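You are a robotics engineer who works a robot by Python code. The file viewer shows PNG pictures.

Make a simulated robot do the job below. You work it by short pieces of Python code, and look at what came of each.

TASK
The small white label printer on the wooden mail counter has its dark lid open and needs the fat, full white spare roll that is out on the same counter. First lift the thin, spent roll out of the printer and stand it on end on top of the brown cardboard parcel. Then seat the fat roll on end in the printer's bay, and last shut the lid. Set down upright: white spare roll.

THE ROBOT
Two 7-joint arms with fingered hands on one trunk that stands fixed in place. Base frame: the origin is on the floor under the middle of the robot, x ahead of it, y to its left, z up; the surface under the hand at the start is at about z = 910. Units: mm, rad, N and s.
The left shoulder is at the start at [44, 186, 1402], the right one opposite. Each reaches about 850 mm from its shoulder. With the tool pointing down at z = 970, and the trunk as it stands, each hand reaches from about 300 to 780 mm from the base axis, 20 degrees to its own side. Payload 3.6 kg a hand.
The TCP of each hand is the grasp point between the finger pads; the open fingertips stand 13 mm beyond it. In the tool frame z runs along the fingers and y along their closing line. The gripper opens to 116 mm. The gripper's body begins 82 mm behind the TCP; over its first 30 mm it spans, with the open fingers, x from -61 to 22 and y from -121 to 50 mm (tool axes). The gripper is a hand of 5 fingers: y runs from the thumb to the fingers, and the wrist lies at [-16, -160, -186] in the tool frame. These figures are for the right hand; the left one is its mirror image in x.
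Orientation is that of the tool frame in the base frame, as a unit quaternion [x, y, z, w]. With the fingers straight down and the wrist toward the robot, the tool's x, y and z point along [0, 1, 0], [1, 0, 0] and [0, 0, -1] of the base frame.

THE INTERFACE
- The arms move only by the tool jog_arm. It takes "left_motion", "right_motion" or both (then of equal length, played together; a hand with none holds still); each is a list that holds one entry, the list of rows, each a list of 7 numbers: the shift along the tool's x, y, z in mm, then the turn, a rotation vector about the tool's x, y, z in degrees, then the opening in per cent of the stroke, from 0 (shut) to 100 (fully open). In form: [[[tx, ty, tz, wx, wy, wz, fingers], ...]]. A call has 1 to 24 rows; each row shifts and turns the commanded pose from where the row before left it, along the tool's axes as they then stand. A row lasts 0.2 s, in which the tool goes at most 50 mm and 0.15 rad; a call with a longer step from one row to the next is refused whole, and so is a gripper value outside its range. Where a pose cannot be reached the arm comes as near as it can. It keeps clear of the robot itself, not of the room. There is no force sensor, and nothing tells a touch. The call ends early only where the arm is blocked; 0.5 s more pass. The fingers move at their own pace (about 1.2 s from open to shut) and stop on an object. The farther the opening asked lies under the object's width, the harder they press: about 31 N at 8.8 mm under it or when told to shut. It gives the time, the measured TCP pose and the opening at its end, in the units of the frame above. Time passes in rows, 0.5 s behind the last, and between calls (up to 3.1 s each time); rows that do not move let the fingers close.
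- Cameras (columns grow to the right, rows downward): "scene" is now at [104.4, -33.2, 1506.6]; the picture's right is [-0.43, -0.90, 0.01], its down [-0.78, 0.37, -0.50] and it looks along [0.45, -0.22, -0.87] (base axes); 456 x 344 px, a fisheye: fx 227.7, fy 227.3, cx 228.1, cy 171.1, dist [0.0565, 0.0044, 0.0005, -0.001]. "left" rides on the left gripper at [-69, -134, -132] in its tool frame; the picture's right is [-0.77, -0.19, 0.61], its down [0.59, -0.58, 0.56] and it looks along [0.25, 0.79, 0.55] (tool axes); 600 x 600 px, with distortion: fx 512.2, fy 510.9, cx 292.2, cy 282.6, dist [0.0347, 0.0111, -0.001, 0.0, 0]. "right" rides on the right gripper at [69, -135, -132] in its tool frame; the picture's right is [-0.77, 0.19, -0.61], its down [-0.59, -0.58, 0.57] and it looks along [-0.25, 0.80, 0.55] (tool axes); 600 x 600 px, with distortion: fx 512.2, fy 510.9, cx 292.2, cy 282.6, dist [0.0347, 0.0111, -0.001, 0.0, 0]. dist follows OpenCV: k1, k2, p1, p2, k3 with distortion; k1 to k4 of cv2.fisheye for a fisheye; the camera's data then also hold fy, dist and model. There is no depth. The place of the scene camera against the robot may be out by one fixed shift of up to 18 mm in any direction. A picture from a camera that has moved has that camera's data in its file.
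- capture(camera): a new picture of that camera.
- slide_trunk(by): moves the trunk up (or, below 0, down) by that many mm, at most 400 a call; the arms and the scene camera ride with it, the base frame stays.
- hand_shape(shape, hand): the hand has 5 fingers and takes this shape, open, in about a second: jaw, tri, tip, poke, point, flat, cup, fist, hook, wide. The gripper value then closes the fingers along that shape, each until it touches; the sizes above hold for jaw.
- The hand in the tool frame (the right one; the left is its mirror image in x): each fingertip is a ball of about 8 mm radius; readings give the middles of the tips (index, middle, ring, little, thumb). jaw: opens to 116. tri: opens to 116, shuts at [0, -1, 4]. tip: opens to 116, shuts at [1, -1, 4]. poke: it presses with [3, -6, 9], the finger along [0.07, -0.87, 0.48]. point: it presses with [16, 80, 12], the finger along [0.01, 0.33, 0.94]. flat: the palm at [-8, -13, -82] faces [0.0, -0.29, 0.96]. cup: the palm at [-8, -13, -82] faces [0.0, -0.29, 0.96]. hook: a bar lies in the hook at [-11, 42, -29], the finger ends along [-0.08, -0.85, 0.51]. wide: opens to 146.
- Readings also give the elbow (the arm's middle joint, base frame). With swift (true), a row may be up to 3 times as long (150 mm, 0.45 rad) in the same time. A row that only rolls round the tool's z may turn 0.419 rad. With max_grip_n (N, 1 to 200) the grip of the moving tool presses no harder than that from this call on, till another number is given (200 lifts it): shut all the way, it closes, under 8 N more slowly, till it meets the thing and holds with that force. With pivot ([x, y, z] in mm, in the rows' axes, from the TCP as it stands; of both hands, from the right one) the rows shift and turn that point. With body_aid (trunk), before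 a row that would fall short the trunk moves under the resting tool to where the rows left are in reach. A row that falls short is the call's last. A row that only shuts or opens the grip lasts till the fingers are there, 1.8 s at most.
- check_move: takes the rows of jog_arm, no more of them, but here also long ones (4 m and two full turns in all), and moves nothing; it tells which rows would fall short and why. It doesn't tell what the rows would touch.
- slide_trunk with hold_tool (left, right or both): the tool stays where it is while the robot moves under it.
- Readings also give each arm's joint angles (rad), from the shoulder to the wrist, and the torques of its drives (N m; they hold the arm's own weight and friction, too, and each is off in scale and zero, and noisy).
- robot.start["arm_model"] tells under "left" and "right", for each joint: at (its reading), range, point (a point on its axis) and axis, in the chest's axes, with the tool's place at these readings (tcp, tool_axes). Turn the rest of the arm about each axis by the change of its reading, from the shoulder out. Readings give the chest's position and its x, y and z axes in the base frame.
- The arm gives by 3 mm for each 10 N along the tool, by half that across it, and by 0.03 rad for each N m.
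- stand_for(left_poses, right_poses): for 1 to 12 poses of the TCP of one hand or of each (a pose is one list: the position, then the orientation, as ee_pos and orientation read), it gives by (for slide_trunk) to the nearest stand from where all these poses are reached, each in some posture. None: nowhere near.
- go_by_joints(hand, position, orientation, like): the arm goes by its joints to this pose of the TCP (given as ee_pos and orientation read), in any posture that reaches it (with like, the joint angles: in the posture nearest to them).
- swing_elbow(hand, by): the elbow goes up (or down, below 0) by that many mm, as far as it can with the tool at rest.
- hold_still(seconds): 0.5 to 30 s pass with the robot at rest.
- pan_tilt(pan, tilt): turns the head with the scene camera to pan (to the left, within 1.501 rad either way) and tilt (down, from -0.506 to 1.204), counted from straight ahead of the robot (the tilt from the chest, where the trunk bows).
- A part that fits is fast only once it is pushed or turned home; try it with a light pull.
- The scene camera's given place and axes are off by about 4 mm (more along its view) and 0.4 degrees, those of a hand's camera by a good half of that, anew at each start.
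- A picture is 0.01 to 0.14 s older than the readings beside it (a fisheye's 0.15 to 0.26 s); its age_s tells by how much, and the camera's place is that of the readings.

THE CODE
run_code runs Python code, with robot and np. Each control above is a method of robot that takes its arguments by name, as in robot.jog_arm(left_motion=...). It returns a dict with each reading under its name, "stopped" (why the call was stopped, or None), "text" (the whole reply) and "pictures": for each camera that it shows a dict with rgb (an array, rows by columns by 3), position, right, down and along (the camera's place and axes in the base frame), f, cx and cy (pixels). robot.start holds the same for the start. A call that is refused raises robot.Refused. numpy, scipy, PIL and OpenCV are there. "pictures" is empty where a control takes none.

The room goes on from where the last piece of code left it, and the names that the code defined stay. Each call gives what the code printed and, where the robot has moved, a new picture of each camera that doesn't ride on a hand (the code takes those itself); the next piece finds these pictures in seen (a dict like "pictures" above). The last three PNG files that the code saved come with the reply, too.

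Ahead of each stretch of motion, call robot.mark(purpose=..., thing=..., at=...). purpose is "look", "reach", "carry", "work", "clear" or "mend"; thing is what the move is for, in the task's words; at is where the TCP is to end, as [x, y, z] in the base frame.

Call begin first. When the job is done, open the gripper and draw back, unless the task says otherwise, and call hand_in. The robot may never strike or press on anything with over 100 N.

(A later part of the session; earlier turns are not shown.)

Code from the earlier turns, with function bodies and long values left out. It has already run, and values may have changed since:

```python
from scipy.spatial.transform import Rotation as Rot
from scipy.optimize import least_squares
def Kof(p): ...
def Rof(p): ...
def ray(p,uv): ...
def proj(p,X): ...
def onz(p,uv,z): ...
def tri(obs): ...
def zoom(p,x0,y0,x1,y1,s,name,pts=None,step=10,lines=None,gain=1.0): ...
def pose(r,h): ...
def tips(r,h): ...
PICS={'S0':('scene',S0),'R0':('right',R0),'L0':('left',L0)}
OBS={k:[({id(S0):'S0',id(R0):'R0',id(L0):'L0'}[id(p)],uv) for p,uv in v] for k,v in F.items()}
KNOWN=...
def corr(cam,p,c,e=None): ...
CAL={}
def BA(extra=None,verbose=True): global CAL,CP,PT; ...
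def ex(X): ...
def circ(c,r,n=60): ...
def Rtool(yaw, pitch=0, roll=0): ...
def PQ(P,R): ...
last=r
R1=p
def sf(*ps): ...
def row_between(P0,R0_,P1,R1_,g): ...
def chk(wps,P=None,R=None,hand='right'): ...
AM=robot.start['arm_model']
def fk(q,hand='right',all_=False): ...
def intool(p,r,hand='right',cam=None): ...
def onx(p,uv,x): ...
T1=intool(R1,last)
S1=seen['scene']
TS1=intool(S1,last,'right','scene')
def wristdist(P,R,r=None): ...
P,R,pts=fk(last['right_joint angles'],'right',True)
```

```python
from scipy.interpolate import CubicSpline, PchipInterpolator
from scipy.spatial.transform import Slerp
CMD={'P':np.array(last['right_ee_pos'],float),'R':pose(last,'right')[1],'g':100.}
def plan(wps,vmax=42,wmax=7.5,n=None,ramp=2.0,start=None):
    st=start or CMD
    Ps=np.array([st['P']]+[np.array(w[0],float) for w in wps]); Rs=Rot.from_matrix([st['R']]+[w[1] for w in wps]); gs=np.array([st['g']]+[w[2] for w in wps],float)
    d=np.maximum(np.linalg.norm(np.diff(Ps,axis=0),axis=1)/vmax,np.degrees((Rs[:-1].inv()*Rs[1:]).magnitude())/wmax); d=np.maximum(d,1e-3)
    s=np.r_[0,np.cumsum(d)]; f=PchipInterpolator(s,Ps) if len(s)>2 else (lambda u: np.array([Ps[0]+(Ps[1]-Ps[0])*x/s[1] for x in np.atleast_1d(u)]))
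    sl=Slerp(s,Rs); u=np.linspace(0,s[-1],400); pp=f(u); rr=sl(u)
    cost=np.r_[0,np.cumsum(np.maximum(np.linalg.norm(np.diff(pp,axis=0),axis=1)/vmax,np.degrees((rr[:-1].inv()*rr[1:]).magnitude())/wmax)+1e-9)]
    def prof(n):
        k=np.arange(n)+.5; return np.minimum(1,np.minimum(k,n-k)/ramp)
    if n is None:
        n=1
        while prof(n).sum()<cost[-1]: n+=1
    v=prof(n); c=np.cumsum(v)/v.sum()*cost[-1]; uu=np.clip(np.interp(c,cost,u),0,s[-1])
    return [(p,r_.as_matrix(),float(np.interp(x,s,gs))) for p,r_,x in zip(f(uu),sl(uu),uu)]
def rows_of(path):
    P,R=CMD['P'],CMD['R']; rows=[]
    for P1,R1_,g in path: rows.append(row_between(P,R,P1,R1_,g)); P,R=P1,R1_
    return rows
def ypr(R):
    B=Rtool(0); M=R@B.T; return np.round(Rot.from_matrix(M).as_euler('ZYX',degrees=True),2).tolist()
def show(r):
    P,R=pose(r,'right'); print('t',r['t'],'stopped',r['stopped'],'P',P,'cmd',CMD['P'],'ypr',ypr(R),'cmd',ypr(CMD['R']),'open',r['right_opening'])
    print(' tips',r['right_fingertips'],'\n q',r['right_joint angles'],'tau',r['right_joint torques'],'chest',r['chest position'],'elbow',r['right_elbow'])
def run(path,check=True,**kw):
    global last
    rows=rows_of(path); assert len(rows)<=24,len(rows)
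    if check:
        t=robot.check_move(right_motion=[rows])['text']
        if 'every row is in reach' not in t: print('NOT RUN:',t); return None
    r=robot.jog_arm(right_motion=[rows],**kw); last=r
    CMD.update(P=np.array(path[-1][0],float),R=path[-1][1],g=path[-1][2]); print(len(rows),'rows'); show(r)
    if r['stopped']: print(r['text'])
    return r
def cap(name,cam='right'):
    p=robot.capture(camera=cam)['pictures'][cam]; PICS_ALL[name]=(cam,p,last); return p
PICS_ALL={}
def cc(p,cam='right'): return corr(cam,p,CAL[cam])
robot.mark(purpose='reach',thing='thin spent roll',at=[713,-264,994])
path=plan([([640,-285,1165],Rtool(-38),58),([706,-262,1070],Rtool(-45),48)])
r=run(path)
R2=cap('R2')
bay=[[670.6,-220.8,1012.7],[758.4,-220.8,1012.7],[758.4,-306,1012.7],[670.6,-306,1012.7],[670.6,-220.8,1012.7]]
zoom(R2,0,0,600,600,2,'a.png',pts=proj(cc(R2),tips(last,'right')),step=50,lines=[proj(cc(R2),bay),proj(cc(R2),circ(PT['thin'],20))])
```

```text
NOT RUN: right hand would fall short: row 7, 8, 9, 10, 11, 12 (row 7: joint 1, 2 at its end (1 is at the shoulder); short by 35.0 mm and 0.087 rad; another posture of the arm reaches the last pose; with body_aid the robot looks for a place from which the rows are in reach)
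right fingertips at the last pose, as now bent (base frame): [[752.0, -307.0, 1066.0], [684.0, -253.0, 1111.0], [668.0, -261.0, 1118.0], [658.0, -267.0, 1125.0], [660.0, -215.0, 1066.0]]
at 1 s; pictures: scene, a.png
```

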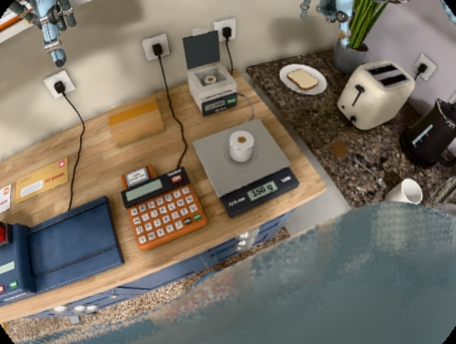

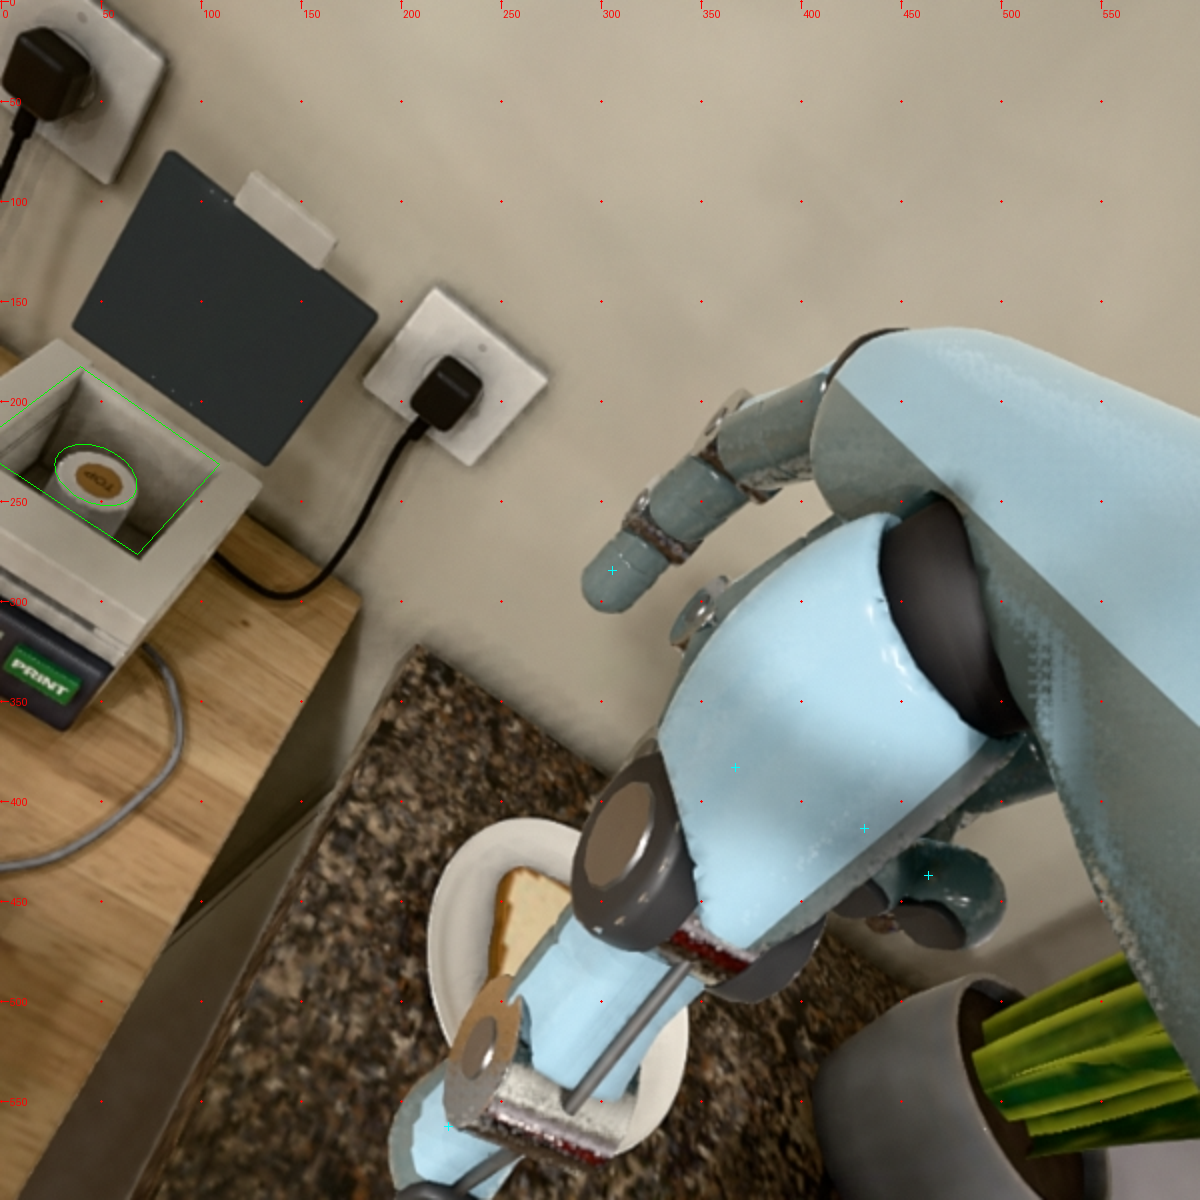

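```python
LO,HI=np.array(AM['right']['range']).T
def tochest(P,R,r=None):
    r=r or last; C=np.array(r['chest axes']).T; c=np.array(r['chest position'])
    return C.T@(np.array(P)-np.array([16,0,-5.])-c),C.T@R
def ik(P,R,q0,w=0.02):
    Pc,Rc=tochest(P,R)
    def res(q):
        p,r_=fk(q); return np.r_[(p-Pc)/10,Rot.from_matrix(r_.T@Rc).as_rotvec()*20,w*(q-q0)]
    s=least_squares(res,np.clip(q0,LO+1e-3,HI-1e-3),bounds=(LO,HI)); return s.x,np.linalg.norm(s.fun[:6])
def elbow(q):
    C=np.array(last['chest axes']).T; return np.array(last['chest position'])+C@fk(q,'right',True)[2][3]
rng=np.random.default_rng(0)
for P,R in [([706,-262,1070],Rtool(-45)),([714,-263.5,994],Rtool(-45)),([690,0,1040],Rtool(10)),([424,-232,1005],Rtool(0))]:
    print(P)
    out=[]
    for i in range(30):
        q,e=ik(P,R,rng.uniform(LO,HI),0.005)
        if e<0.05: out.append(q)
    for q in sorted(out,key=lambda q:q[0]): print('  ',np.round(q,2).tolist(),elbow(q))
q=np.array(last['right_joint angles'])
for P,R,g in path:
    q,e=ik(P,R,q,0.05); print(np.round(q,2).tolist(),round(e,2),elbow(q))
```

```text
[706, -262, 1070]
   [0.84, 0.16, 0.01, 1.1, -0.46, -1.38, 0.91] [ 286.3 -202.4 1196.8]
   [0.84, 0.13, 0.06, 1.1, -0.5, -1.36, 0.88] [ 285.6 -195.4 1195.6]
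   [0.85, 0.04, 0.21, 1.1, -0.63, -1.31, 0.8] [ 284.  -172.8 1194.3]
   [0.92, -0.13, 0.55, 1.1, -0.89, -1.18, 0.65] [ 283.7 -125.3 1204. ]
   [0.97, -0.19, 0.7, 1.11, -0.99, -1.11, 0.59] [ 284.9 -106.9 1212.9]
   [0.99, 0.56, -0.77, 1.11, 0.21, -1.44, 1.38] [ 307.7 -292.1 1262.6]
   [1.02, 0.59, -0.86, 1.11, -2.86, 1.42, -1.71] [ 310.7 -297.1 1273.3]
   [1.02, 0.59, -0.86, 1.11, -2.86, 1.42, -1.71] [ 310.7 -297.1 1273.3]
   [1.09, 0.64, -1.03, 1.11, -2.74, 1.39, -1.62] [ 316.3 -303.9 1294. ]
   [1.09, -0.29, 1.03, 1.11, 1.95, 0.96, -2.63] [ 289.6  -75.6 1238.1]
   [1.15, 0.67, -1.15, 1.11, -2.65, 1.37, -1.56] [ 320.4 -306.5 1309.3]
   [1.44, -0.35, 1.74, 1.12, -1.63, -0.63, 0.43] [ 306.   -40.7 1308.8]
   [1.48, 0.7, -1.83, 1.12, -2.21, 1.13, -1.28] [ 340.8 -288.  1391.7]
   [1.7, 0.57, -2.35, 1.11, 1.27, -0.88, 2.02] [ 351.  -239.2 1439.2]
   [1.78, 0.48, -2.57, 1.1, -1.7, 0.76, -1.09] [ 353.  -210.6 1451.4]
   [1.78, -0.14, 2.57, 1.1, 0.42, 0.29, -2.19] [ 331.9  -61.4 1401. ]
   [1.78, 0.48, -2.57, 1.1, 1.44, -0.76, 2.05] [ 353.  -210.7 1451.5]
[714, -263.5, 994]
   [0.85, 0.2, -0.14, 0.83, -0.4, -1.18, 1.12] [ 288.3 -209.9 1200. ]
   [0.85, 0.06, 0.19, 0.83, -0.67, -1.1, 0.98] [ 284.4 -177.1 1194.5]
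   [0.85, 0.04, 0.23, 0.83, 2.44, 1.09, -2.18] [ 284.4 -173.  1194.7]
   [0.86, 0.26, -0.29, 0.83, 2.86, 1.2, -1.95] [ 291.5 -223.8 1206.3]
   [0.86, 0.26, -0.29, 0.83, 2.86, 1.2, -1.95] [ 291.5 -223.8 1206.3]
   [0.9, 0.35, -0.52, 0.84, -0.09, -1.22, 1.3] [ 297.5 -242.7 1219.5]
   [0.92, 0.38, -0.62, 0.84, -0.01, -1.23, 1.35] [ 300.6 -249.5 1226.4]
   [1.05, 0.51, -1.09, 0.85, 0.35, -1.19, 1.57] [ 316.7 -269.3 1265.3]
   [1.13, 0.54, -1.3, 0.85, 0.5, -1.15, 1.66] [ 324.5 -271.2 1284.9]
   [1.16, -0.25, 1.39, 0.85, -1.55, -0.68, 0.71] [ 300.7  -87.4 1248.1]
   [1.21, 0.56, -1.51, 0.85, 0.65, -1.11, 1.74] [ 331.9 -268.7 1304. ]
   [1.29, -0.25, 1.71, 0.85, -1.82, -0.56, 0.74] [ 310.2  -79.  1273.3]
   [1.37, 0.53, -1.94, 0.85, -2.18, 0.97, -1.25] [ 345.3 -250.7 1339.6]
   [1.38, 0.52, -1.97, 0.85, 0.98, -0.96, 1.9] [ 345.9 -249.3 1341.6]
   [1.41, 0.51, -2.03, 0.84, -2.12, 0.94, -1.22] [ 347.7 -244.8 1346.3]
   [1.41, 0.51, -2.06, 0.84, 1.05, -0.93, 1.92] [ 348.3 -243.2 1348.2]
   [1.47, 0.47, -2.23, 0.84, -1.97, 0.86, -1.18] [ 351.9 -230.2 1358.5]
   [1.47, 0.47, -2.24, 0.84, 1.18, -0.86, 1.97] [ 352.1 -229.5 1359.3]
   [1.48, 0.46, -2.27, 0.84, 1.21, -0.84, 1.97] [ 352.6 -227.1 1360.8]
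   [1.53, -0.12, 2.46, 0.84, -2.86, -0.34, 1.21] [ 334.8  -90.7 1333.2]
   [1.56, 0.37, -2.57, 0.84, -1.69, 0.72, -1.12] [ 356.1 -199.7 1372.8]
   [1.56, 0.37, -2.57, 0.84, 1.46, -0.72, 2.02] [ 356.2 -199.8 1372.9]
[690, 0, 1040]
   [0.74, -0.12, -0.02, 1.21, -0.11, -1.07, 0.12] [ 248.9 -124.6 1165.9]
   [0.74, -0.15, 0.03, 1.21, -0.14, -1.06, 0.09] [ 246.6 -116.6 1166.2]
   [0.74, -0.18, 0.07, 1.21, -0.16, -1.06, 0.05] [ 244.7 -110.  1166.8]
   [0.75, -0.06, -0.11, 1.21, -0.05, -1.07, 0.2] [ 254.1 -140.7 1166.7]
   [0.75, -0.24, 0.17, 1.21, -0.21, -1.05, -0.02] [ 240.9  -94.7 1169.4]
   [0.75, -0.02, -0.18, 1.21, -0.01, -1.07, 0.25] [ 257.9 -151.4 1168.2]
   [0.78, 0.08, -0.32, 1.21, 0.07, -1.07, 0.38] [ 267.3 -175.  1175. ]
   [0.81, -0.4, 0.46, 1.21, 2.79, 1.0, 2.92] [ 233.5  -52.3 1185.7]
   [0.88, 0.29, -0.68, 1.22, -2.86, 1.03, -2.47] [ 293.4 -223.4 1208.8]
   [0.89, 0.3, -0.69, 1.22, 0.29, -1.02, 0.68] [ 294.5 -225.2 1210.6]
   [0.95, 0.37, -0.83, 1.22, 0.36, -0.99, 0.79] [ 304.5 -238.1 1228.9]
   [1.02, 0.42, -0.98, 1.22, 0.43, -0.95, 0.9] [ 314.4 -247.6 1249.4]
   [1.03, 0.43, -1.01, 1.23, 0.44, -0.95, 0.93] [ 316.3 -249.1 1253.9]
   [1.08, 0.46, -1.1, 1.23, 0.48, -0.92, 1.0] [ 322.4 -252.9 1268.3]
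   [1.15, 0.49, -1.23, 1.23, -2.61, 0.88, -2.05] [ 329.6 -255.2 1287.1]
   [1.24, 0.52, -1.4, 1.23, -2.55, 0.82, -1.93] [ 338.3 -254.3 1313.3]
   [1.39, 0.53, -1.65, 1.23, -2.48, 0.73, -1.74] [ 348.5 -244.6 1350.9]
   [1.55, 0.48, -1.95, 1.23, 0.72, -0.6, 1.64] [ 355.8 -220.5 1392.2]
   [1.59, 0.47, -2.02, 1.23, 0.73, -0.57, 1.7] [ 356.6 -213.3 1400.6]
   [1.62, 0.45, -2.07, 1.23, -2.41, 0.55, -1.39] [ 357.  -207.1 1406.8]
   [1.84, 0.24, -2.57, 1.22, -2.54, 0.33, -0.75] [ 350.1 -133.5 1448.5]
   [1.84, 0.24, -2.57, 1.22, -2.54, 0.33, -0.75] [ 350.1 -133.5 1448.5]
[424, -232, 1005]
   [-0.19, 0.47, -0.1, 2.3, 0.2, -1.19, 0.35] [ -14.  -330.2 1104. ]
   [-0.19, 0.53, -0.13, 2.3, 0.2, -1.18, 0.42] [ -10.9 -347.7 1112.9]
   [-0.15, 0.71, -0.24, 2.3, 0.19, -1.14, 0.62] [   1.7 -390.  1140.8]
   [-0.09, 0.91, -0.39, 2.3, 0.16, -1.1, 0.87] [  24.4 -431.5 1180.4]
   [-0.07, 0.94, -0.42, 2.31, 0.16, -1.1, 0.92] [  29.9 -438.5 1189.1]
   [-0.04, -0.4, 0.46, 2.31, 0.14, -1.37, -0.63] [  35.6  -82.7 1089.6]
   [-0.01, 1.03, -0.51, 2.31, 0.14, -1.08, 1.04] [  44.1 -453.3 1210.5]
   [0.06, 1.12, -0.62, 2.31, 0.11, -1.07, 1.16] [  60.5 -465.7 1233.7]
   [1.54, 1.15, -2.48, 2.31, -0.2, -1.12, 2.41] [ 262.4 -408.8 1436.7]
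[-0.39, 1.55, 0.73, 2.09, 1.36, -1.12, 0.49] 0.0 [   6.  -505.  1393.9]
[-0.36, 1.69, 0.59, 2.1, 1.29, -1.03, 0.71] 0.0 [  25.9 -501.5 1432. ]
[-0.49, 1.98, 0.53, 2.08, 1.19, -0.84, 1.07] 0.0 [  61.7 -476.8 1506.5]
[-0.67, 2.23, 0.58, 2.02, 1.1, -0.77, 1.4] 0.0 [ 109.9 -440.8 1548.9]
[-0.82, 2.42, 0.65, 1.93, 1.06, -0.78, 1.63] 0.0 [ 157.7 -404.8 1563.1]
[-0.98, 2.57, 0.77, 1.81, 1.06, -0.84, 1.77] 0.0 [ 200.1 -376.3 1553.5]
[-1.15, 2.57, 0.93, 1.75, 1.0, -0.89, 1.82] 2.29 [ 213.3 -382.  1528. ]
[-1.15, 2.57, 0.89, 1.75, 0.97, -0.81, 1.93] 6.12 [ 213.1 -382.9 1527. ]
[-1.15, 2.57, 0.83, 1.74, 0.93, -0.72, 2.01] 9.55 [ 212.9 -383.9 1525.9]
[-1.15, 2.57, 0.79, 1.74, 0.89, -0.65, 2.09] 12.97 [ 212.6 -384.8 1524.9]
[-1.15, 2.57, 0.76, 1.74, 0.86, -0.61, 2.14] 15.55 [ 212.4 -385.5 1524.3]
[-1.15, 2.57, 0.75, 1.74, 0.86, -0.6, 2.16] 16.42 [ 212.3 -385.7 1524.1]
at 1 s; pictures: none, as the robot has not moved
```

```python
def sim(path,q=None):
    q=np.array(last['right_joint angles']) if q is None else q
    for P,R,g in path:
        q,e=ik(P,R,q,0.05); print(P,np.round(q,2).tolist(),round(e,2),elbow(q))
    return q
path=plan([([490,-345,1170],Rtool(-10),80),([620,-280,1100],Rtool(-35),58),([706,-262,1070],Rtool(-45),48)])
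sim(path)
print(robot.check_move(right_motion=[rows_of(path)])['text'])
```

```text
[ 436.9 -410.1 1285.7] [-0.4, 1.51, 0.74, 2.11, 1.36, -1.13, 0.46] 0.0 [  -0.2 -504.8 1383.7]
[ 443.2 -396.8 1258.7] [-0.39, 1.52, 0.63, 2.16, 1.25, -1.07, 0.59] 0.0 [   3.5 -505.  1385.2]
[ 456.  -378.8 1224.2] [-0.3, 1.57, 0.4, 2.21, 1.08, -1.0, 0.8] 0.0 [  19.8 -505.4 1392. ]
[ 473.4 -360.1 1192.1] [-0.02, 1.49, 0.08, 2.23, 0.9, -1.09, 0.92] 0.0 [  50.3 -503.7 1359. ]
[ 495.7 -340.3 1164. ] [0.2, 1.33, -0.15, 2.21, 0.72, -1.24, 0.99] 0.0 [  87.8 -491.5 1311.9]
[ 525.  -321.  1142.7] [0.38, 1.15, -0.32, 2.15, 0.54, -1.41, 1.08] 0.0 [ 133.8 -466.2 1272.3]
[ 558.2 -303.8 1125.9] [0.51, 1.0, -0.44, 2.03, 0.41, -1.52, 1.14] 0.0 [ 175.9 -435.  1248.1]
[ 593.4 -288.9 1111. ] [0.63, 0.87, -0.53, 1.86, 0.3, -1.57, 1.19] 0.0 [ 213.4 -400.5 1235. ]
[ 629.7 -277.2 1096. ] [0.73, 0.74, -0.59, 1.66, 0.21, -1.58, 1.24] 0.0 [ 246.3 -363.9 1230.6]
[ 667.3 -268.3 1082.1] [0.83, 0.63, -0.63, 1.42, 0.16, -1.54, 1.28] 0.0 [ 275.1 -326.9 1234.6]
[ 696.2 -263.3 1072.9] [0.92, 0.54, -0.65, 1.19, 0.12, -1.48, 1.3] 0.0 [ 296.5 -295.2 1243.9]
[ 706. -262. 1070.] [0.95, 0.51, -0.65, 1.11, 0.11, -1.45, 1.31] 0.0 [ 303.7 -283.4 1248.5]
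every row is in reach
right fingertips at the last pose, as now bent (base frame): [[752.0, -307.0, 1066.0], [684.0, -253.0, 1111.0], [668.0, -261.0, 1118.0], [658.0, -267.0, 1125.0], [660.0, -216.0, 1066.0]]
at 1 s; pictures: scene
```

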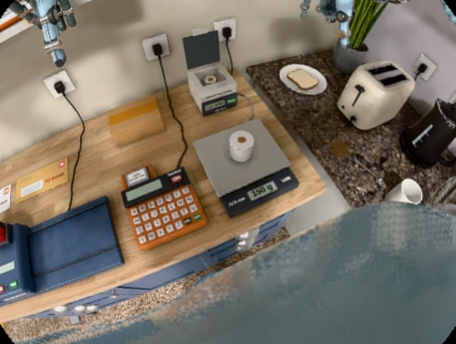

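```python
robot.mark(purpose='reach',thing='thin spent roll',at=[713,-264,994])
path=plan([([472,-350,1160],Rtool(-10),80),([615,-282,1098],Rtool(-35),56),([706,-262,1066],Rtool(-45),48)])
r=run(path)
R2=cap('R2')
zoom(R2,0,0,600,600,2,'a.png',pts=proj(cc(R2),tips(last,'right')),step=50,lines=[proj(cc(R2),bay),proj(cc(R2),circ(PT['thin'],20))])
print({k:np.round(v,4).tolist() for k,v in R2.items() if k in('position','right','down','along')})
```

```text
13 rows
t 5.0 stopped None P [ 704.2 -260.7 1067.3] cmd [ 706. -262. 1066.] ypr [-44.72, 0.06, 0.15] cmd [-45.0, 0.0, 0.0] open 57.9
 tips [[0.3, 35.3, 5.4], [-9.0, -19.7, -41.3], [-25.6, -27.0, -51.0], [-36.5, -28.6, -60.0], [0.9, -38.1, 4.8]] 
 q [0.956, 0.534, -0.696, 1.126, 0.141, -1.438, 1.349] tau [19.68, 8.33, 5.6, 3.83, -1.29, 0.28, 0.16] chest [21.6, 0.9, 1383.7] elbow [303.0, -288.6, 1251.4]
{'position': [657.5, -118.5, 1199.4], 'right': [-0.4096, -0.681, 0.6071], 'down': [-0.8235, -0.0103, -0.5671], 'along': [0.3924, -0.7322, -0.5566]}
at 5 s; pictures: scene, a.png
```

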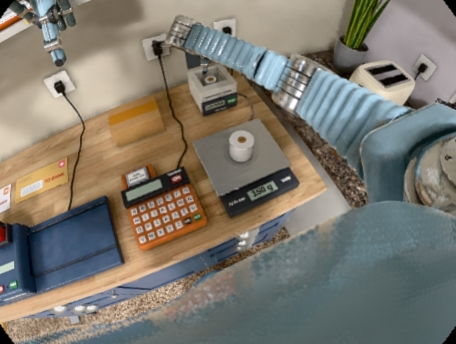

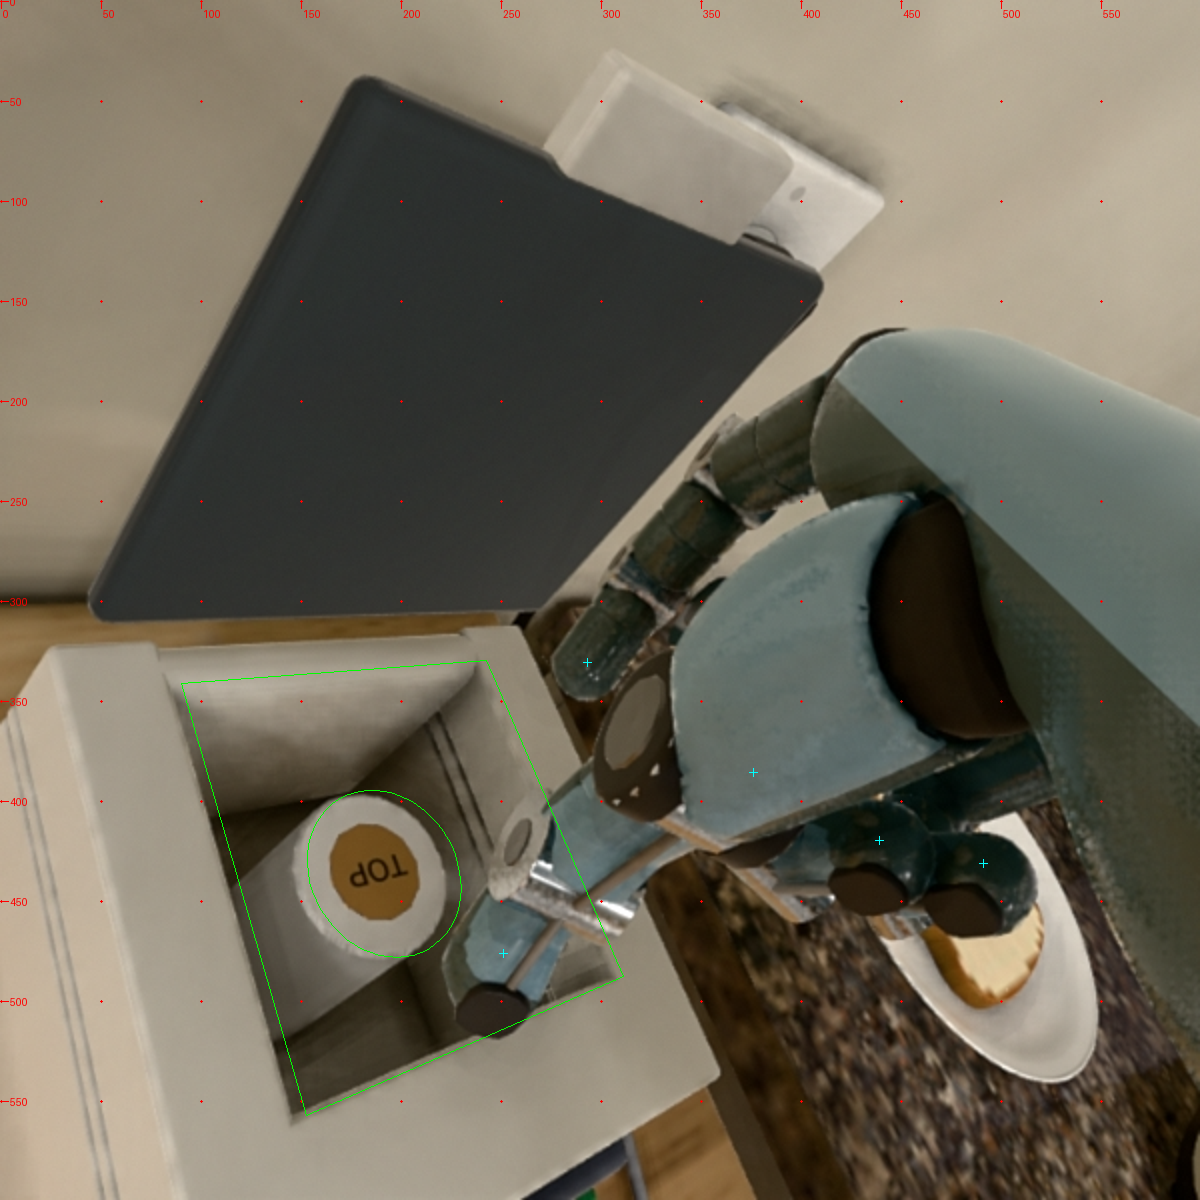

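```python
S2=seen['scene']
zoom(R2,10,290,370,590,4,'a.png',step=20,gain=1.2)
zoom(R2,150,10,460,160,4,'b.png',step=20)
zoom(S2,160,10,260,125,10,'c.png',step=10,pts=proj(cc(S2,'scene'),tips(last,'right')))
```

```text
at 5 s; pictures: a.png, b.png, c.png
```

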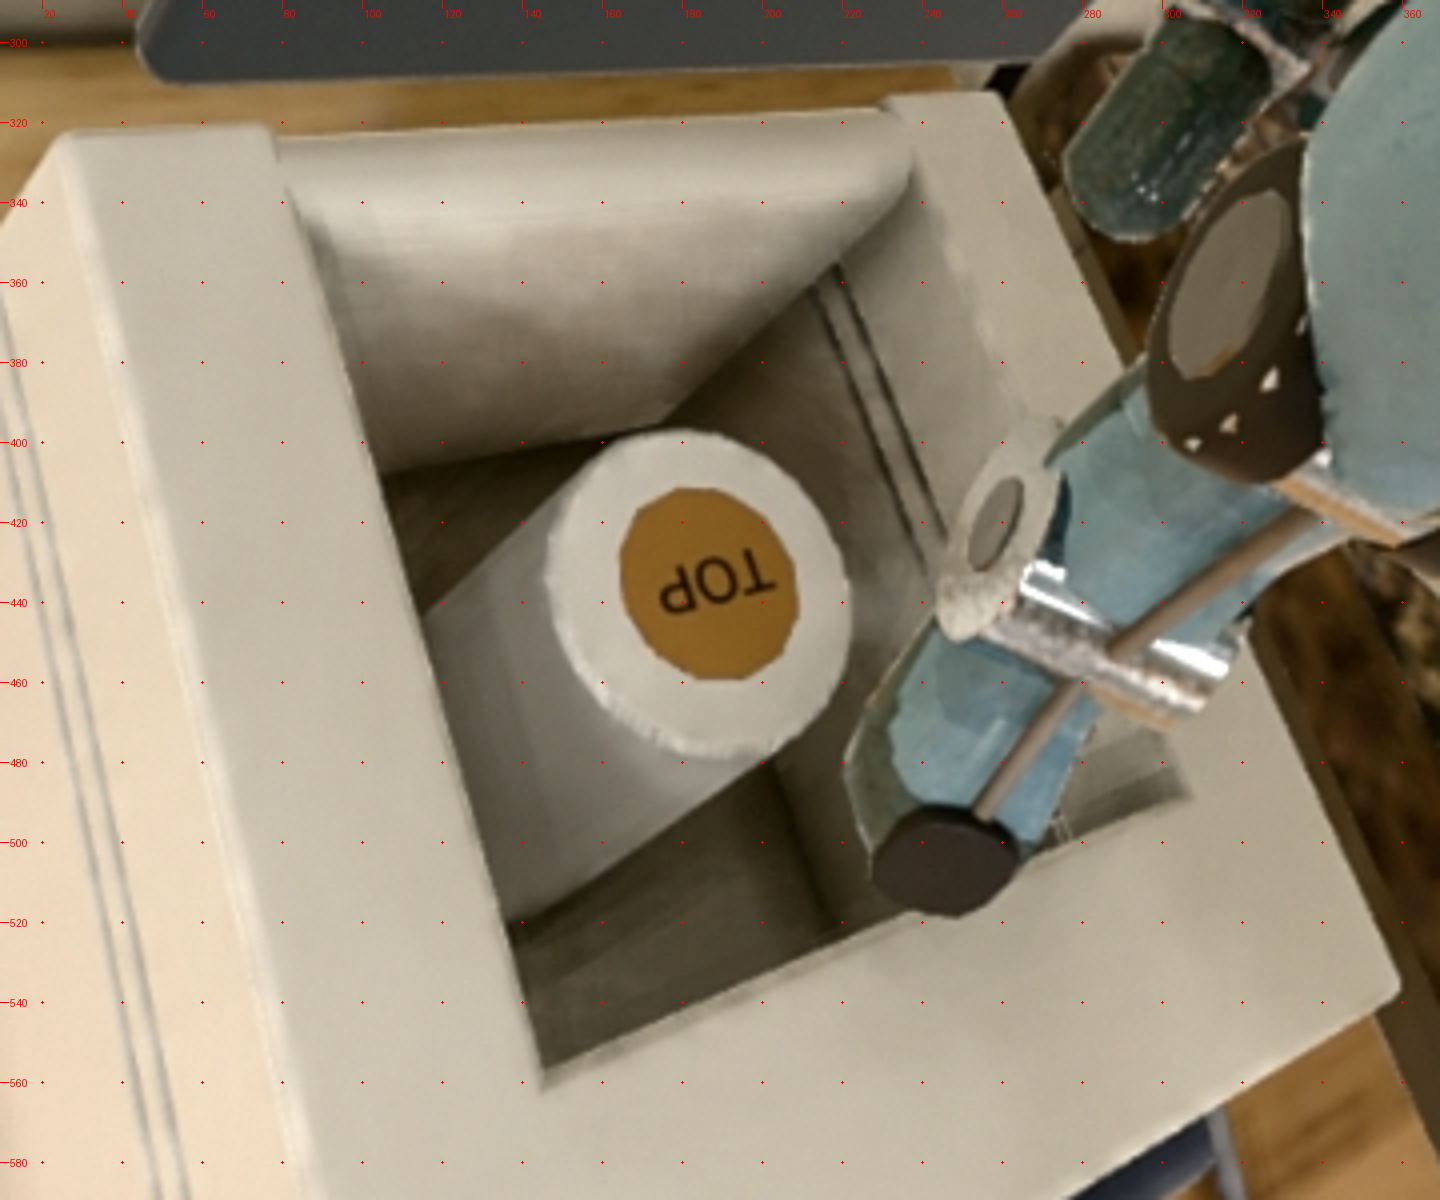

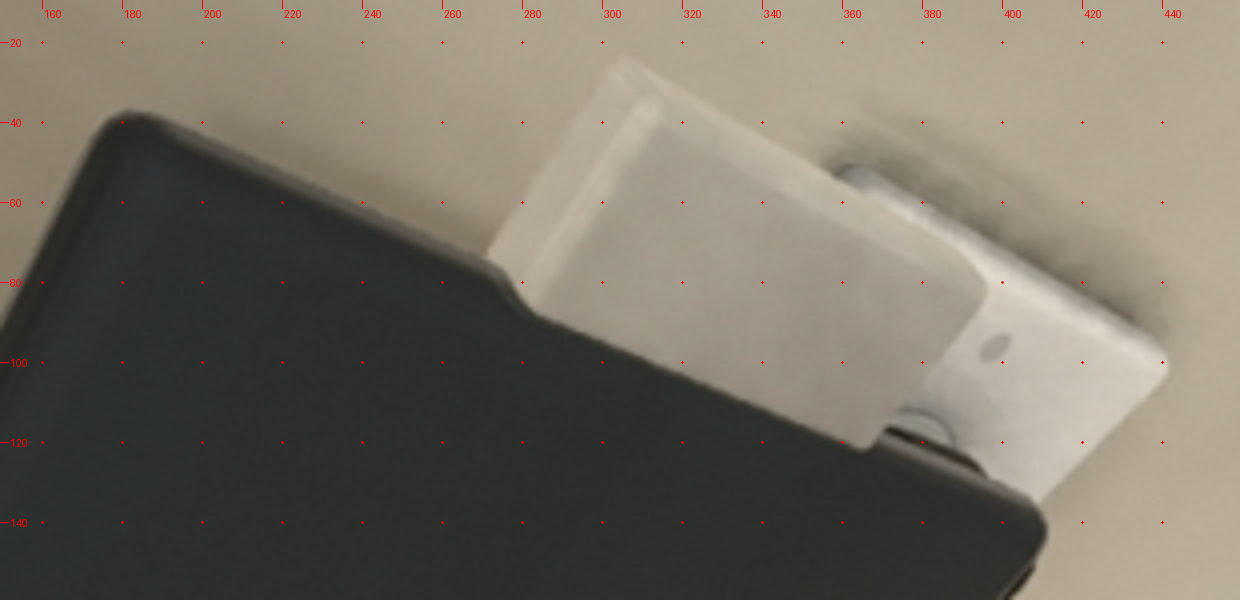

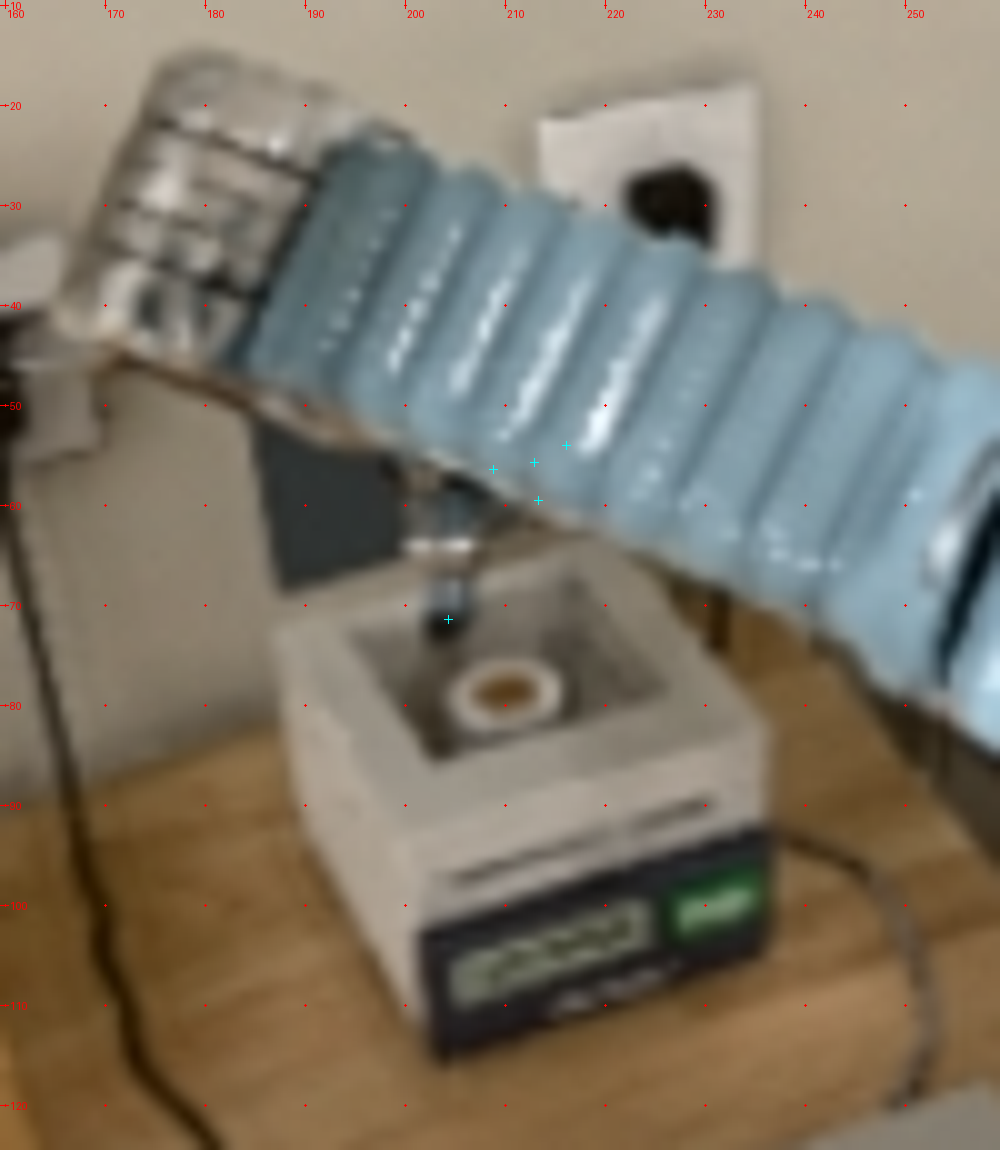

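```python
PICS['R2']=('right',R2)
OBS['thin'].append(('R2',(186.7,435.3)))
OBS['bayFR'].append(('R2',(308.5,489)))
OBS['bayFL']=[('R2',(144.5,562.5)),('S0',(203,86.3))]
OBS['topBL'].append(('R2',(24,322.5)))
OBS['topBR'].append(('R2',(259,312.5)))
OBS['topFR'].append(('R2',(361,537.5)))
OBS['nL']=[('R2',(76.5,320.5)),('R0',(48.5,183.5))]
OBS['nR']=[('R2',(231,314)),('R0',(116.5,232.5))]
OBS['dot']=[('R2',(398.3,96.3)),('R0',(242.5,175.5))]
OBS['plateTR'].append(('R2',(442,100)))
OBS['tabBL']=[('R2',(283,88)),('R0',(119,104))]
OBS['tabBR']=[('R2',(366.5,122.5)),('R0',(161,138))]
t2=tips(last,'right')
KNOWN.append(('R2',(292.5,333.5),t2[0],2.5))
def ex(X):
    r=[]
    for g in [['parFL','parBL','parBR','parFR','tapeBL','tapeFL','tapeBR','tapeFR'],['bayFR','bayFL','nL','nR','topBR','topBL','topFR'],['knot','ctrBR','parFLb'],['lidTL','lidTR'],['lidBL','lidBR']]:
        z=np.array([X[k][2] for k in g]); r+=list((z-z.mean())/.7)
    return r
import inspect
BA(ex)
c2=CP['R2']; zr=PT['bayFR'][2]
print('back wall top',[onz(c2,uv,zr-2) for uv in [(83,338),(238,333)]])
print('floor corner BR',[onz(c2,(176,395),z) for z in (930,935,940,945)])
print('thin edge',[np.linalg.norm(onz(c2,uv,PT['thin'][2])-PT['thin']) for uv in [(180,396.5),(222.5,445),(193,479),(146,432),(165,468)]])
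print('in tool');P,R=pose(last,'right')
for k in ['thin','bayFL','bayFR','nL','nR']: print(k,R.T@(PT[k]-P))
T2=intool(R2,last); print(T2['position'])
for nm,uv,xs in [('thumb IP side',(258.5,420),(9,11)),('thumb MCP side',(316.5,361),(14,16)),('thumb cap',(246,504),(0,1)),('idx DIP side',(310,280),(8,10)),('idx PIP side',(355,222),(12,14))]:
    print(nm,[onx(T2,uv,x) for x in xs])
```

```text
scene [3.21, -7.06, -16.69, 0.19, 0.05, 0.04]
right [0.27, -1.01, 2.14, -0.07, -0.03, -0.04]
left [0.59, -0.67, -0.01, -0.0, -0.01, -0.18]
lidTL [ 784.2 -202.6 1139.5] [0.6, 0.2, 0.3]
lidTR [ 783.4 -324.8 1139.5] [0.0, 0.0]
lidBL [ 769.4 -202.8 1023.8] [0.1, 0.1]
lidBR [ 769.2 -324.2 1023.8] [0.5, 0.5]
thin [ 715.1 -263.4  995.7] [0.3, 0.2, 0.2]
bayFR [ 671.6 -306.8 1010.9] [0.6, 0.6, 0.7]
bayBL [ 757.8 -221.  1013.2] [0.3, 0.3]
topBR [ 771.1 -327.8 1010.2] [0.5, 0.3, 0.2]
topBL [ 771.4 -199.2 1010.1] [0.2, 0.7, 0.2]
topFR [ 642.2 -327.7 1010.2] [0.2, 0.2, 0.1]
plateTR [ 842.5 -420.1 1141.9] [0.4, 0.5, 0.4]
plateTL [ 845.1 -337.3 1141.4] [0.1, 0.1]
plateBR [ 838.3 -418.9 1062.2] [0.3, 0.2]
ctrBR [ 841.9 -426.   913.5] [0.3, 0.2]
print [ 630.5 -303.6  948.9] [0.2, 0.1]
tabTL [ 784.5 -239.3 1159.3] [0.1, 0.1]
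tabTR [ 787.5 -287.4 1156.8] [0.1, 0.1]
plate2BR [ 845.9 -165.1 1059.4] [0.2, 0.2, 0.3]
plate2TR [ 847.7 -165.1 1141.8] [0.2, 0.4, 0.3]
parFL [644.6 106.  979.1] [1.3, 0.6]
parBL [761.1 104.2 978.9] [1.2, 0.6]
parBR [756.9 -64.6 979. ] [0.2, 0.2]
parFR [638.5 -60.  979. ] [0.1, 0.1]
parFLb [642.7 105.2 913.6] [0.7, 0.5]
plate2TL [ 850.9  -82.4 1139.8] [0.1, 0.1]
plate2BL [ 848.7  -82.  1057.4] [0.1, 0.1]
tapeBL [726.1 104.3 978.9] [0.2, 0.2]
tapeFL [681.6 105.5 979. ] [0.1, 0.1]
tapeBR [722.  -63.3 979. ] [0.1, 0.1]
tapeFR [676.3 -61.9 979. ] [0.3, 0.2]
knot [776.2 126.6 913.5] [0.3, 0.3]
bayFL [ 671.1 -219.9 1010.3] [0.1, 0.5]
nL [ 771.2 -220.  1010.2] [0.1, 0.3]
nR [ 771.  -306.5 1010.1] [0.2, 0.5]
dot [ 839.8 -378.7 1132.5] [0.1, 0.2]
tabBL [ 778.3 -240.1 1140.6] [0.2, 0.6]
tabBR [ 779.7 -289.2 1140. ] [0.0, 0.0]
[0.6, 0.3, 1.2, 0.5, 0.3, 0.5, 1.0, 0.9, 0.5, 2.0, 1.3, 0.7]
back wall top [array([ 763.2, -221.3, 1008.9]), array([ 759.5, -306.8, 1008.9])]
floor corner BR [array([ 760. , -311.9,  930. ]), array([ 758.1, -308.3,  935. ]), array([ 756.3, -304.8,  940. ]), array([ 754.4, -301.2,  945. ])]
thin edge [np.float64(19.51982463675771), np.float64(19.403886299071154), np.float64(20.169465022146436), np.float64(20.20515192351186), np.float64(19.634682440628666)]
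in tool
thin [ 5.6  9.7 71.6]
bayFL [  5.6 -52.2  57.1]
bayFR [-55.9   9.3  56.2]
nL [75.9 19.1 57.3]
nR [14.3 79.7 57.1]
[  68.4 -131.  -131.3]
thumb IP side [array([  9. , -25.2,  -5.6]), array([ 11. , -28.7,  -9.8])]
thumb MCP side [array([ 14. , -26.4, -41.8]), array([ 16. , -30.2, -45.1])]
thumb cap [array([  0. , -46.6,   4.5]), array([  1. , -47.8,   2.5])]
idx DIP side [array([  8. ,  49.6, -12.4]), array([ 10. ,  43.6, -16.3])]
idx PIP side [array([ 12. ,  54.1, -45.2]), array([ 14. ,  47.5, -48.3])]
at 5 s; pictures: none, as the robot has not moved
```

```python
def line_xz(obs):
    A=[];b=[]
    for p,uv in obs:
        o,d=ray(p,uv); n=np.array([d[2],-d[0]]); n/=np.linalg.norm(n); A.append(n); b.append(n@o[[0,2]])
    return np.linalg.lstsq(np.array(A),np.array(b),rcond=None)[0]
print('lid bottom edge',line_xz([(CP['R2'],(60,310)),(CP['R2'],(250,305.5)),(CP['R0'],(45,171)),(CP['R0'],(128,231))]))
print('lid top front edge',line_xz([(CP['R2'],(283,88)),(CP['R2'],(365,122)),(CP['R0'],(119,104)),(CP['R0'],(160,137))]))
print('lid top back edge',line_xz([(CP['R2'],(195,41)),(CP['R2'],(268,73)),(CP['R0'],(93,80)),(CP['R0'],(185,153))]))
print('tab top back edge',line_xz([(CP['R2'],(308,24)),(CP['R2'],(385,68)),(CP['R0'],(131,88)),(CP['R0'],(168,119))]))
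print('back wall edge',line_xz([(CP['R2'],(110,407)),(CP['R2'],(170,396.5)),(CP['R0'],(23,234)),(CP['R0'],(72,266))]))
off=CMD['P']-pose(last,'right')[0]; print(off)
```

```text
lid bottom edge [ 767.7 1024.4]
lid top front edge [ 783.7 1137.9]
lid top back edge [ 789. 1138.]
tab top back edge [ 785.7 1159.1]
back wall edge [757.3 936.8]
[ 1.8 -1.3 -1.3]
at 5 s; pictures: none, as the robot has not moved
```

```python
Rg=Rtool(-45.2,-3.5)
tg=np.array([715.0,-263.3,992.5])+off
path=plan([(tg+[-1.5,0.3,42],Rg,46),(tg,Rg,46)],vmax=16,ramp=2.5)
r=run(path)
R3=cap('R3')
zr=1010.3
bay=[[671.3,-219.9,zr],[758,-219.9,zr],[758,-306.7,zr],[671.3,-306.7,zr],[671.3,-219.9,zr]]
zoom(R3,60,130,500,570,3,'a.png',pts=proj(cc(R3),tips(last,'right')),step=20,lines=[proj(cc(R3),bay),proj(cc(R3),circ(PT['thin'],19.7))],gain=1.2)
```

```text
8 rows
t 6.7 stopped None P [ 715.9 -263.2  991.8] cmd [ 716.8 -264.6  991.2] ypr [-44.93, -3.49, 0.04] cmd [-45.2, -3.5, 0.0] open 53.9
 tips [[-0.2, 33.4, 4.7], [-10.0, -20.0, -40.8], [-25.6, -27.0, -51.0], [-36.5, -28.6, -60.0], [-0.4, -35.9, 4.7]] 
 q [0.932, 0.414, -0.759, 0.852, 0.002, -1.215, 1.466] tau [20.32, 6.82, 3.33, 4.13, -1.36, 0.31, 0.13] chest [21.2, 1.0, 1383.7] elbow [299.7, -254.4, 1230.1]
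at 7 s; pictures: scene, a.png
```

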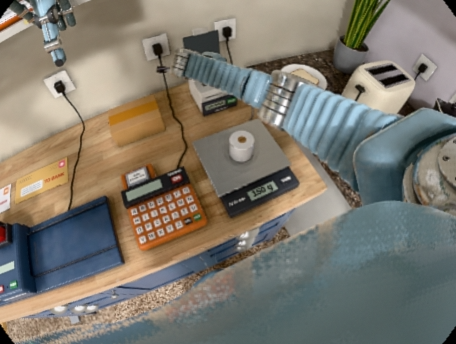

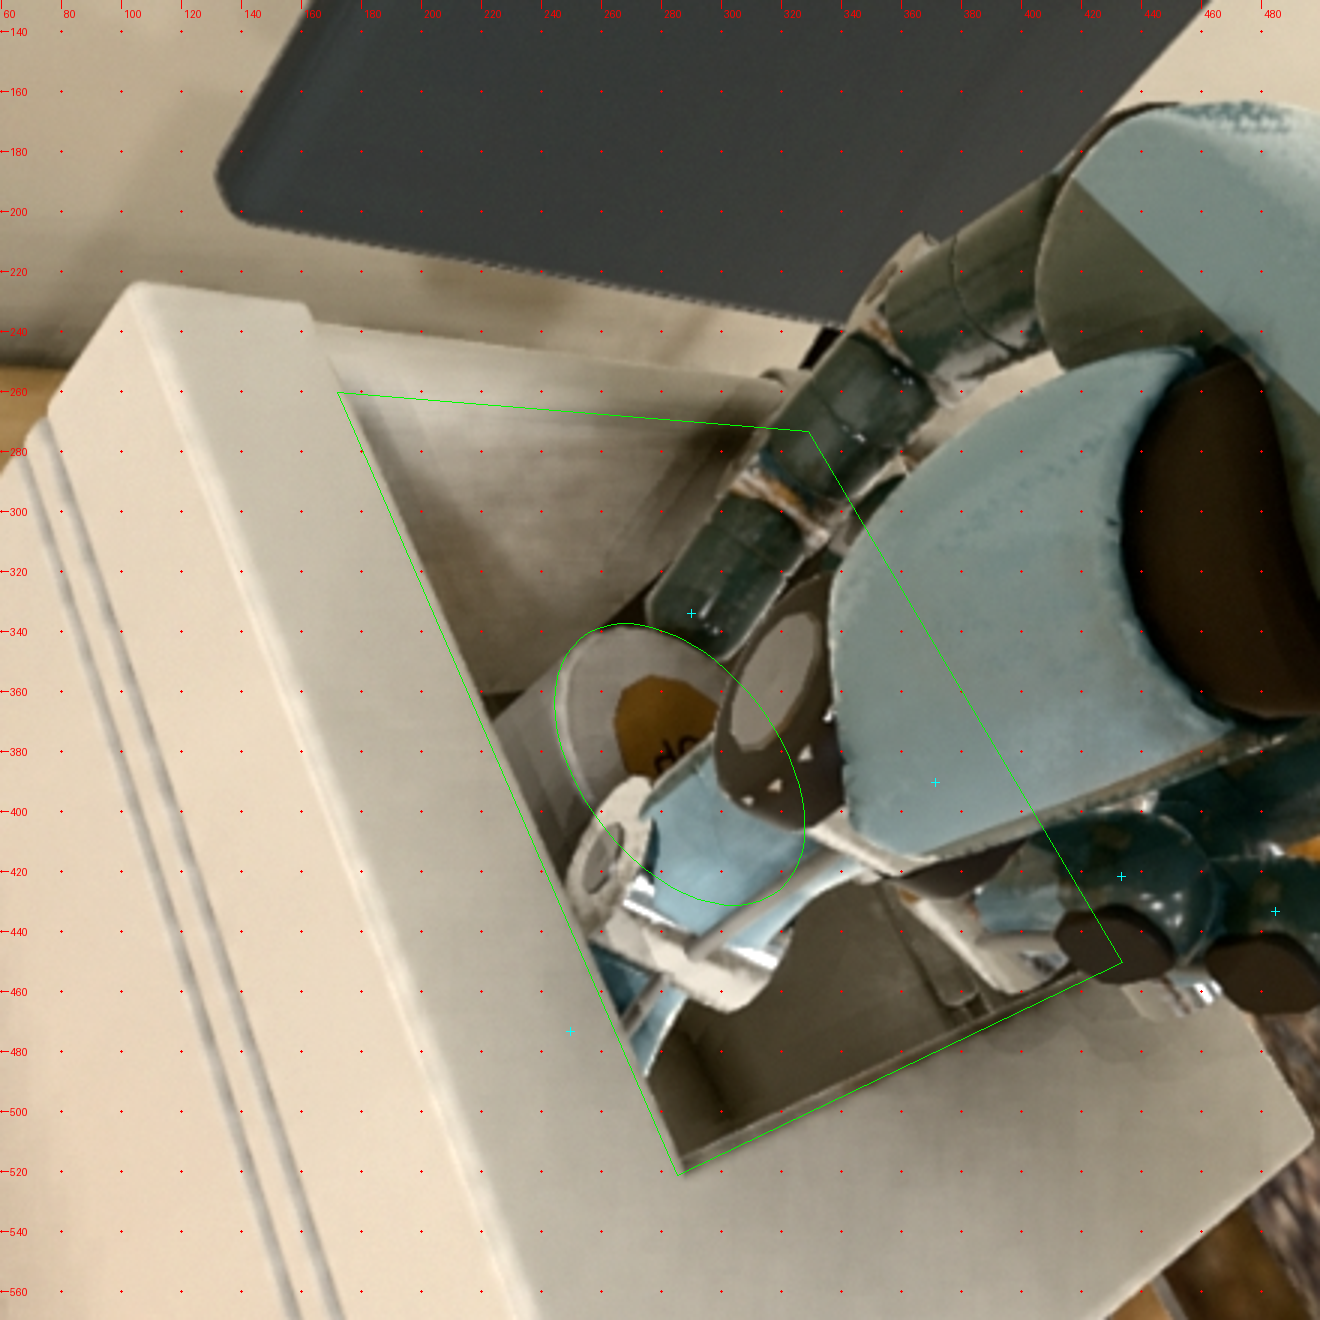

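```python
r=run([(CMD['P'].copy(),CMD['R'],0.)],check=False,max_grip_n=12)
R4=cap('R4')
zoom(R4,60,130,500,570,3,'a.png',pts=proj(cc(R4),tips(last,'right')),step=20,lines=[proj(cc(R4),bay),proj(cc(R4),circ(PT['thin'],19.7))],gain=1.2)
print(tips(last,'right'))
```

```text
1 rows
t 8.2 stopped None P [ 716.2 -262.9  991.8] cmd [ 716.8 -264.6  991.2] ypr [-44.83, -3.53, 0.14] cmd [-45.2, -3.5, 0.0] open 37.8
 tips [[1.2, 24.8, 5.7], [-9.7, -19.4, -41.9], [-24.7, -28.0, -57.5], [-36.5, -28.4, -66.3], [1.3, -27.5, 5.7]] 
 q [0.93, 0.414, -0.761, 0.853, 0.002, -1.215, 1.466] tau [19.76, 7.24, 3.9, 4.61, -1.1, 0.11, 0.09] chest [21.5, 0.9, 1383.7] elbow [299.7, -254.4, 1230.1]
[[ 734.9 -279.7  987.6]
 [ 693.7 -254.4 1032.4]
 [ 676.4 -258.3 1047.4]
 [ 667.4 -266.  1056.1]
 [ 697.9 -242.9  984.4]]
at 8 s; pictures: scene, a.png
```

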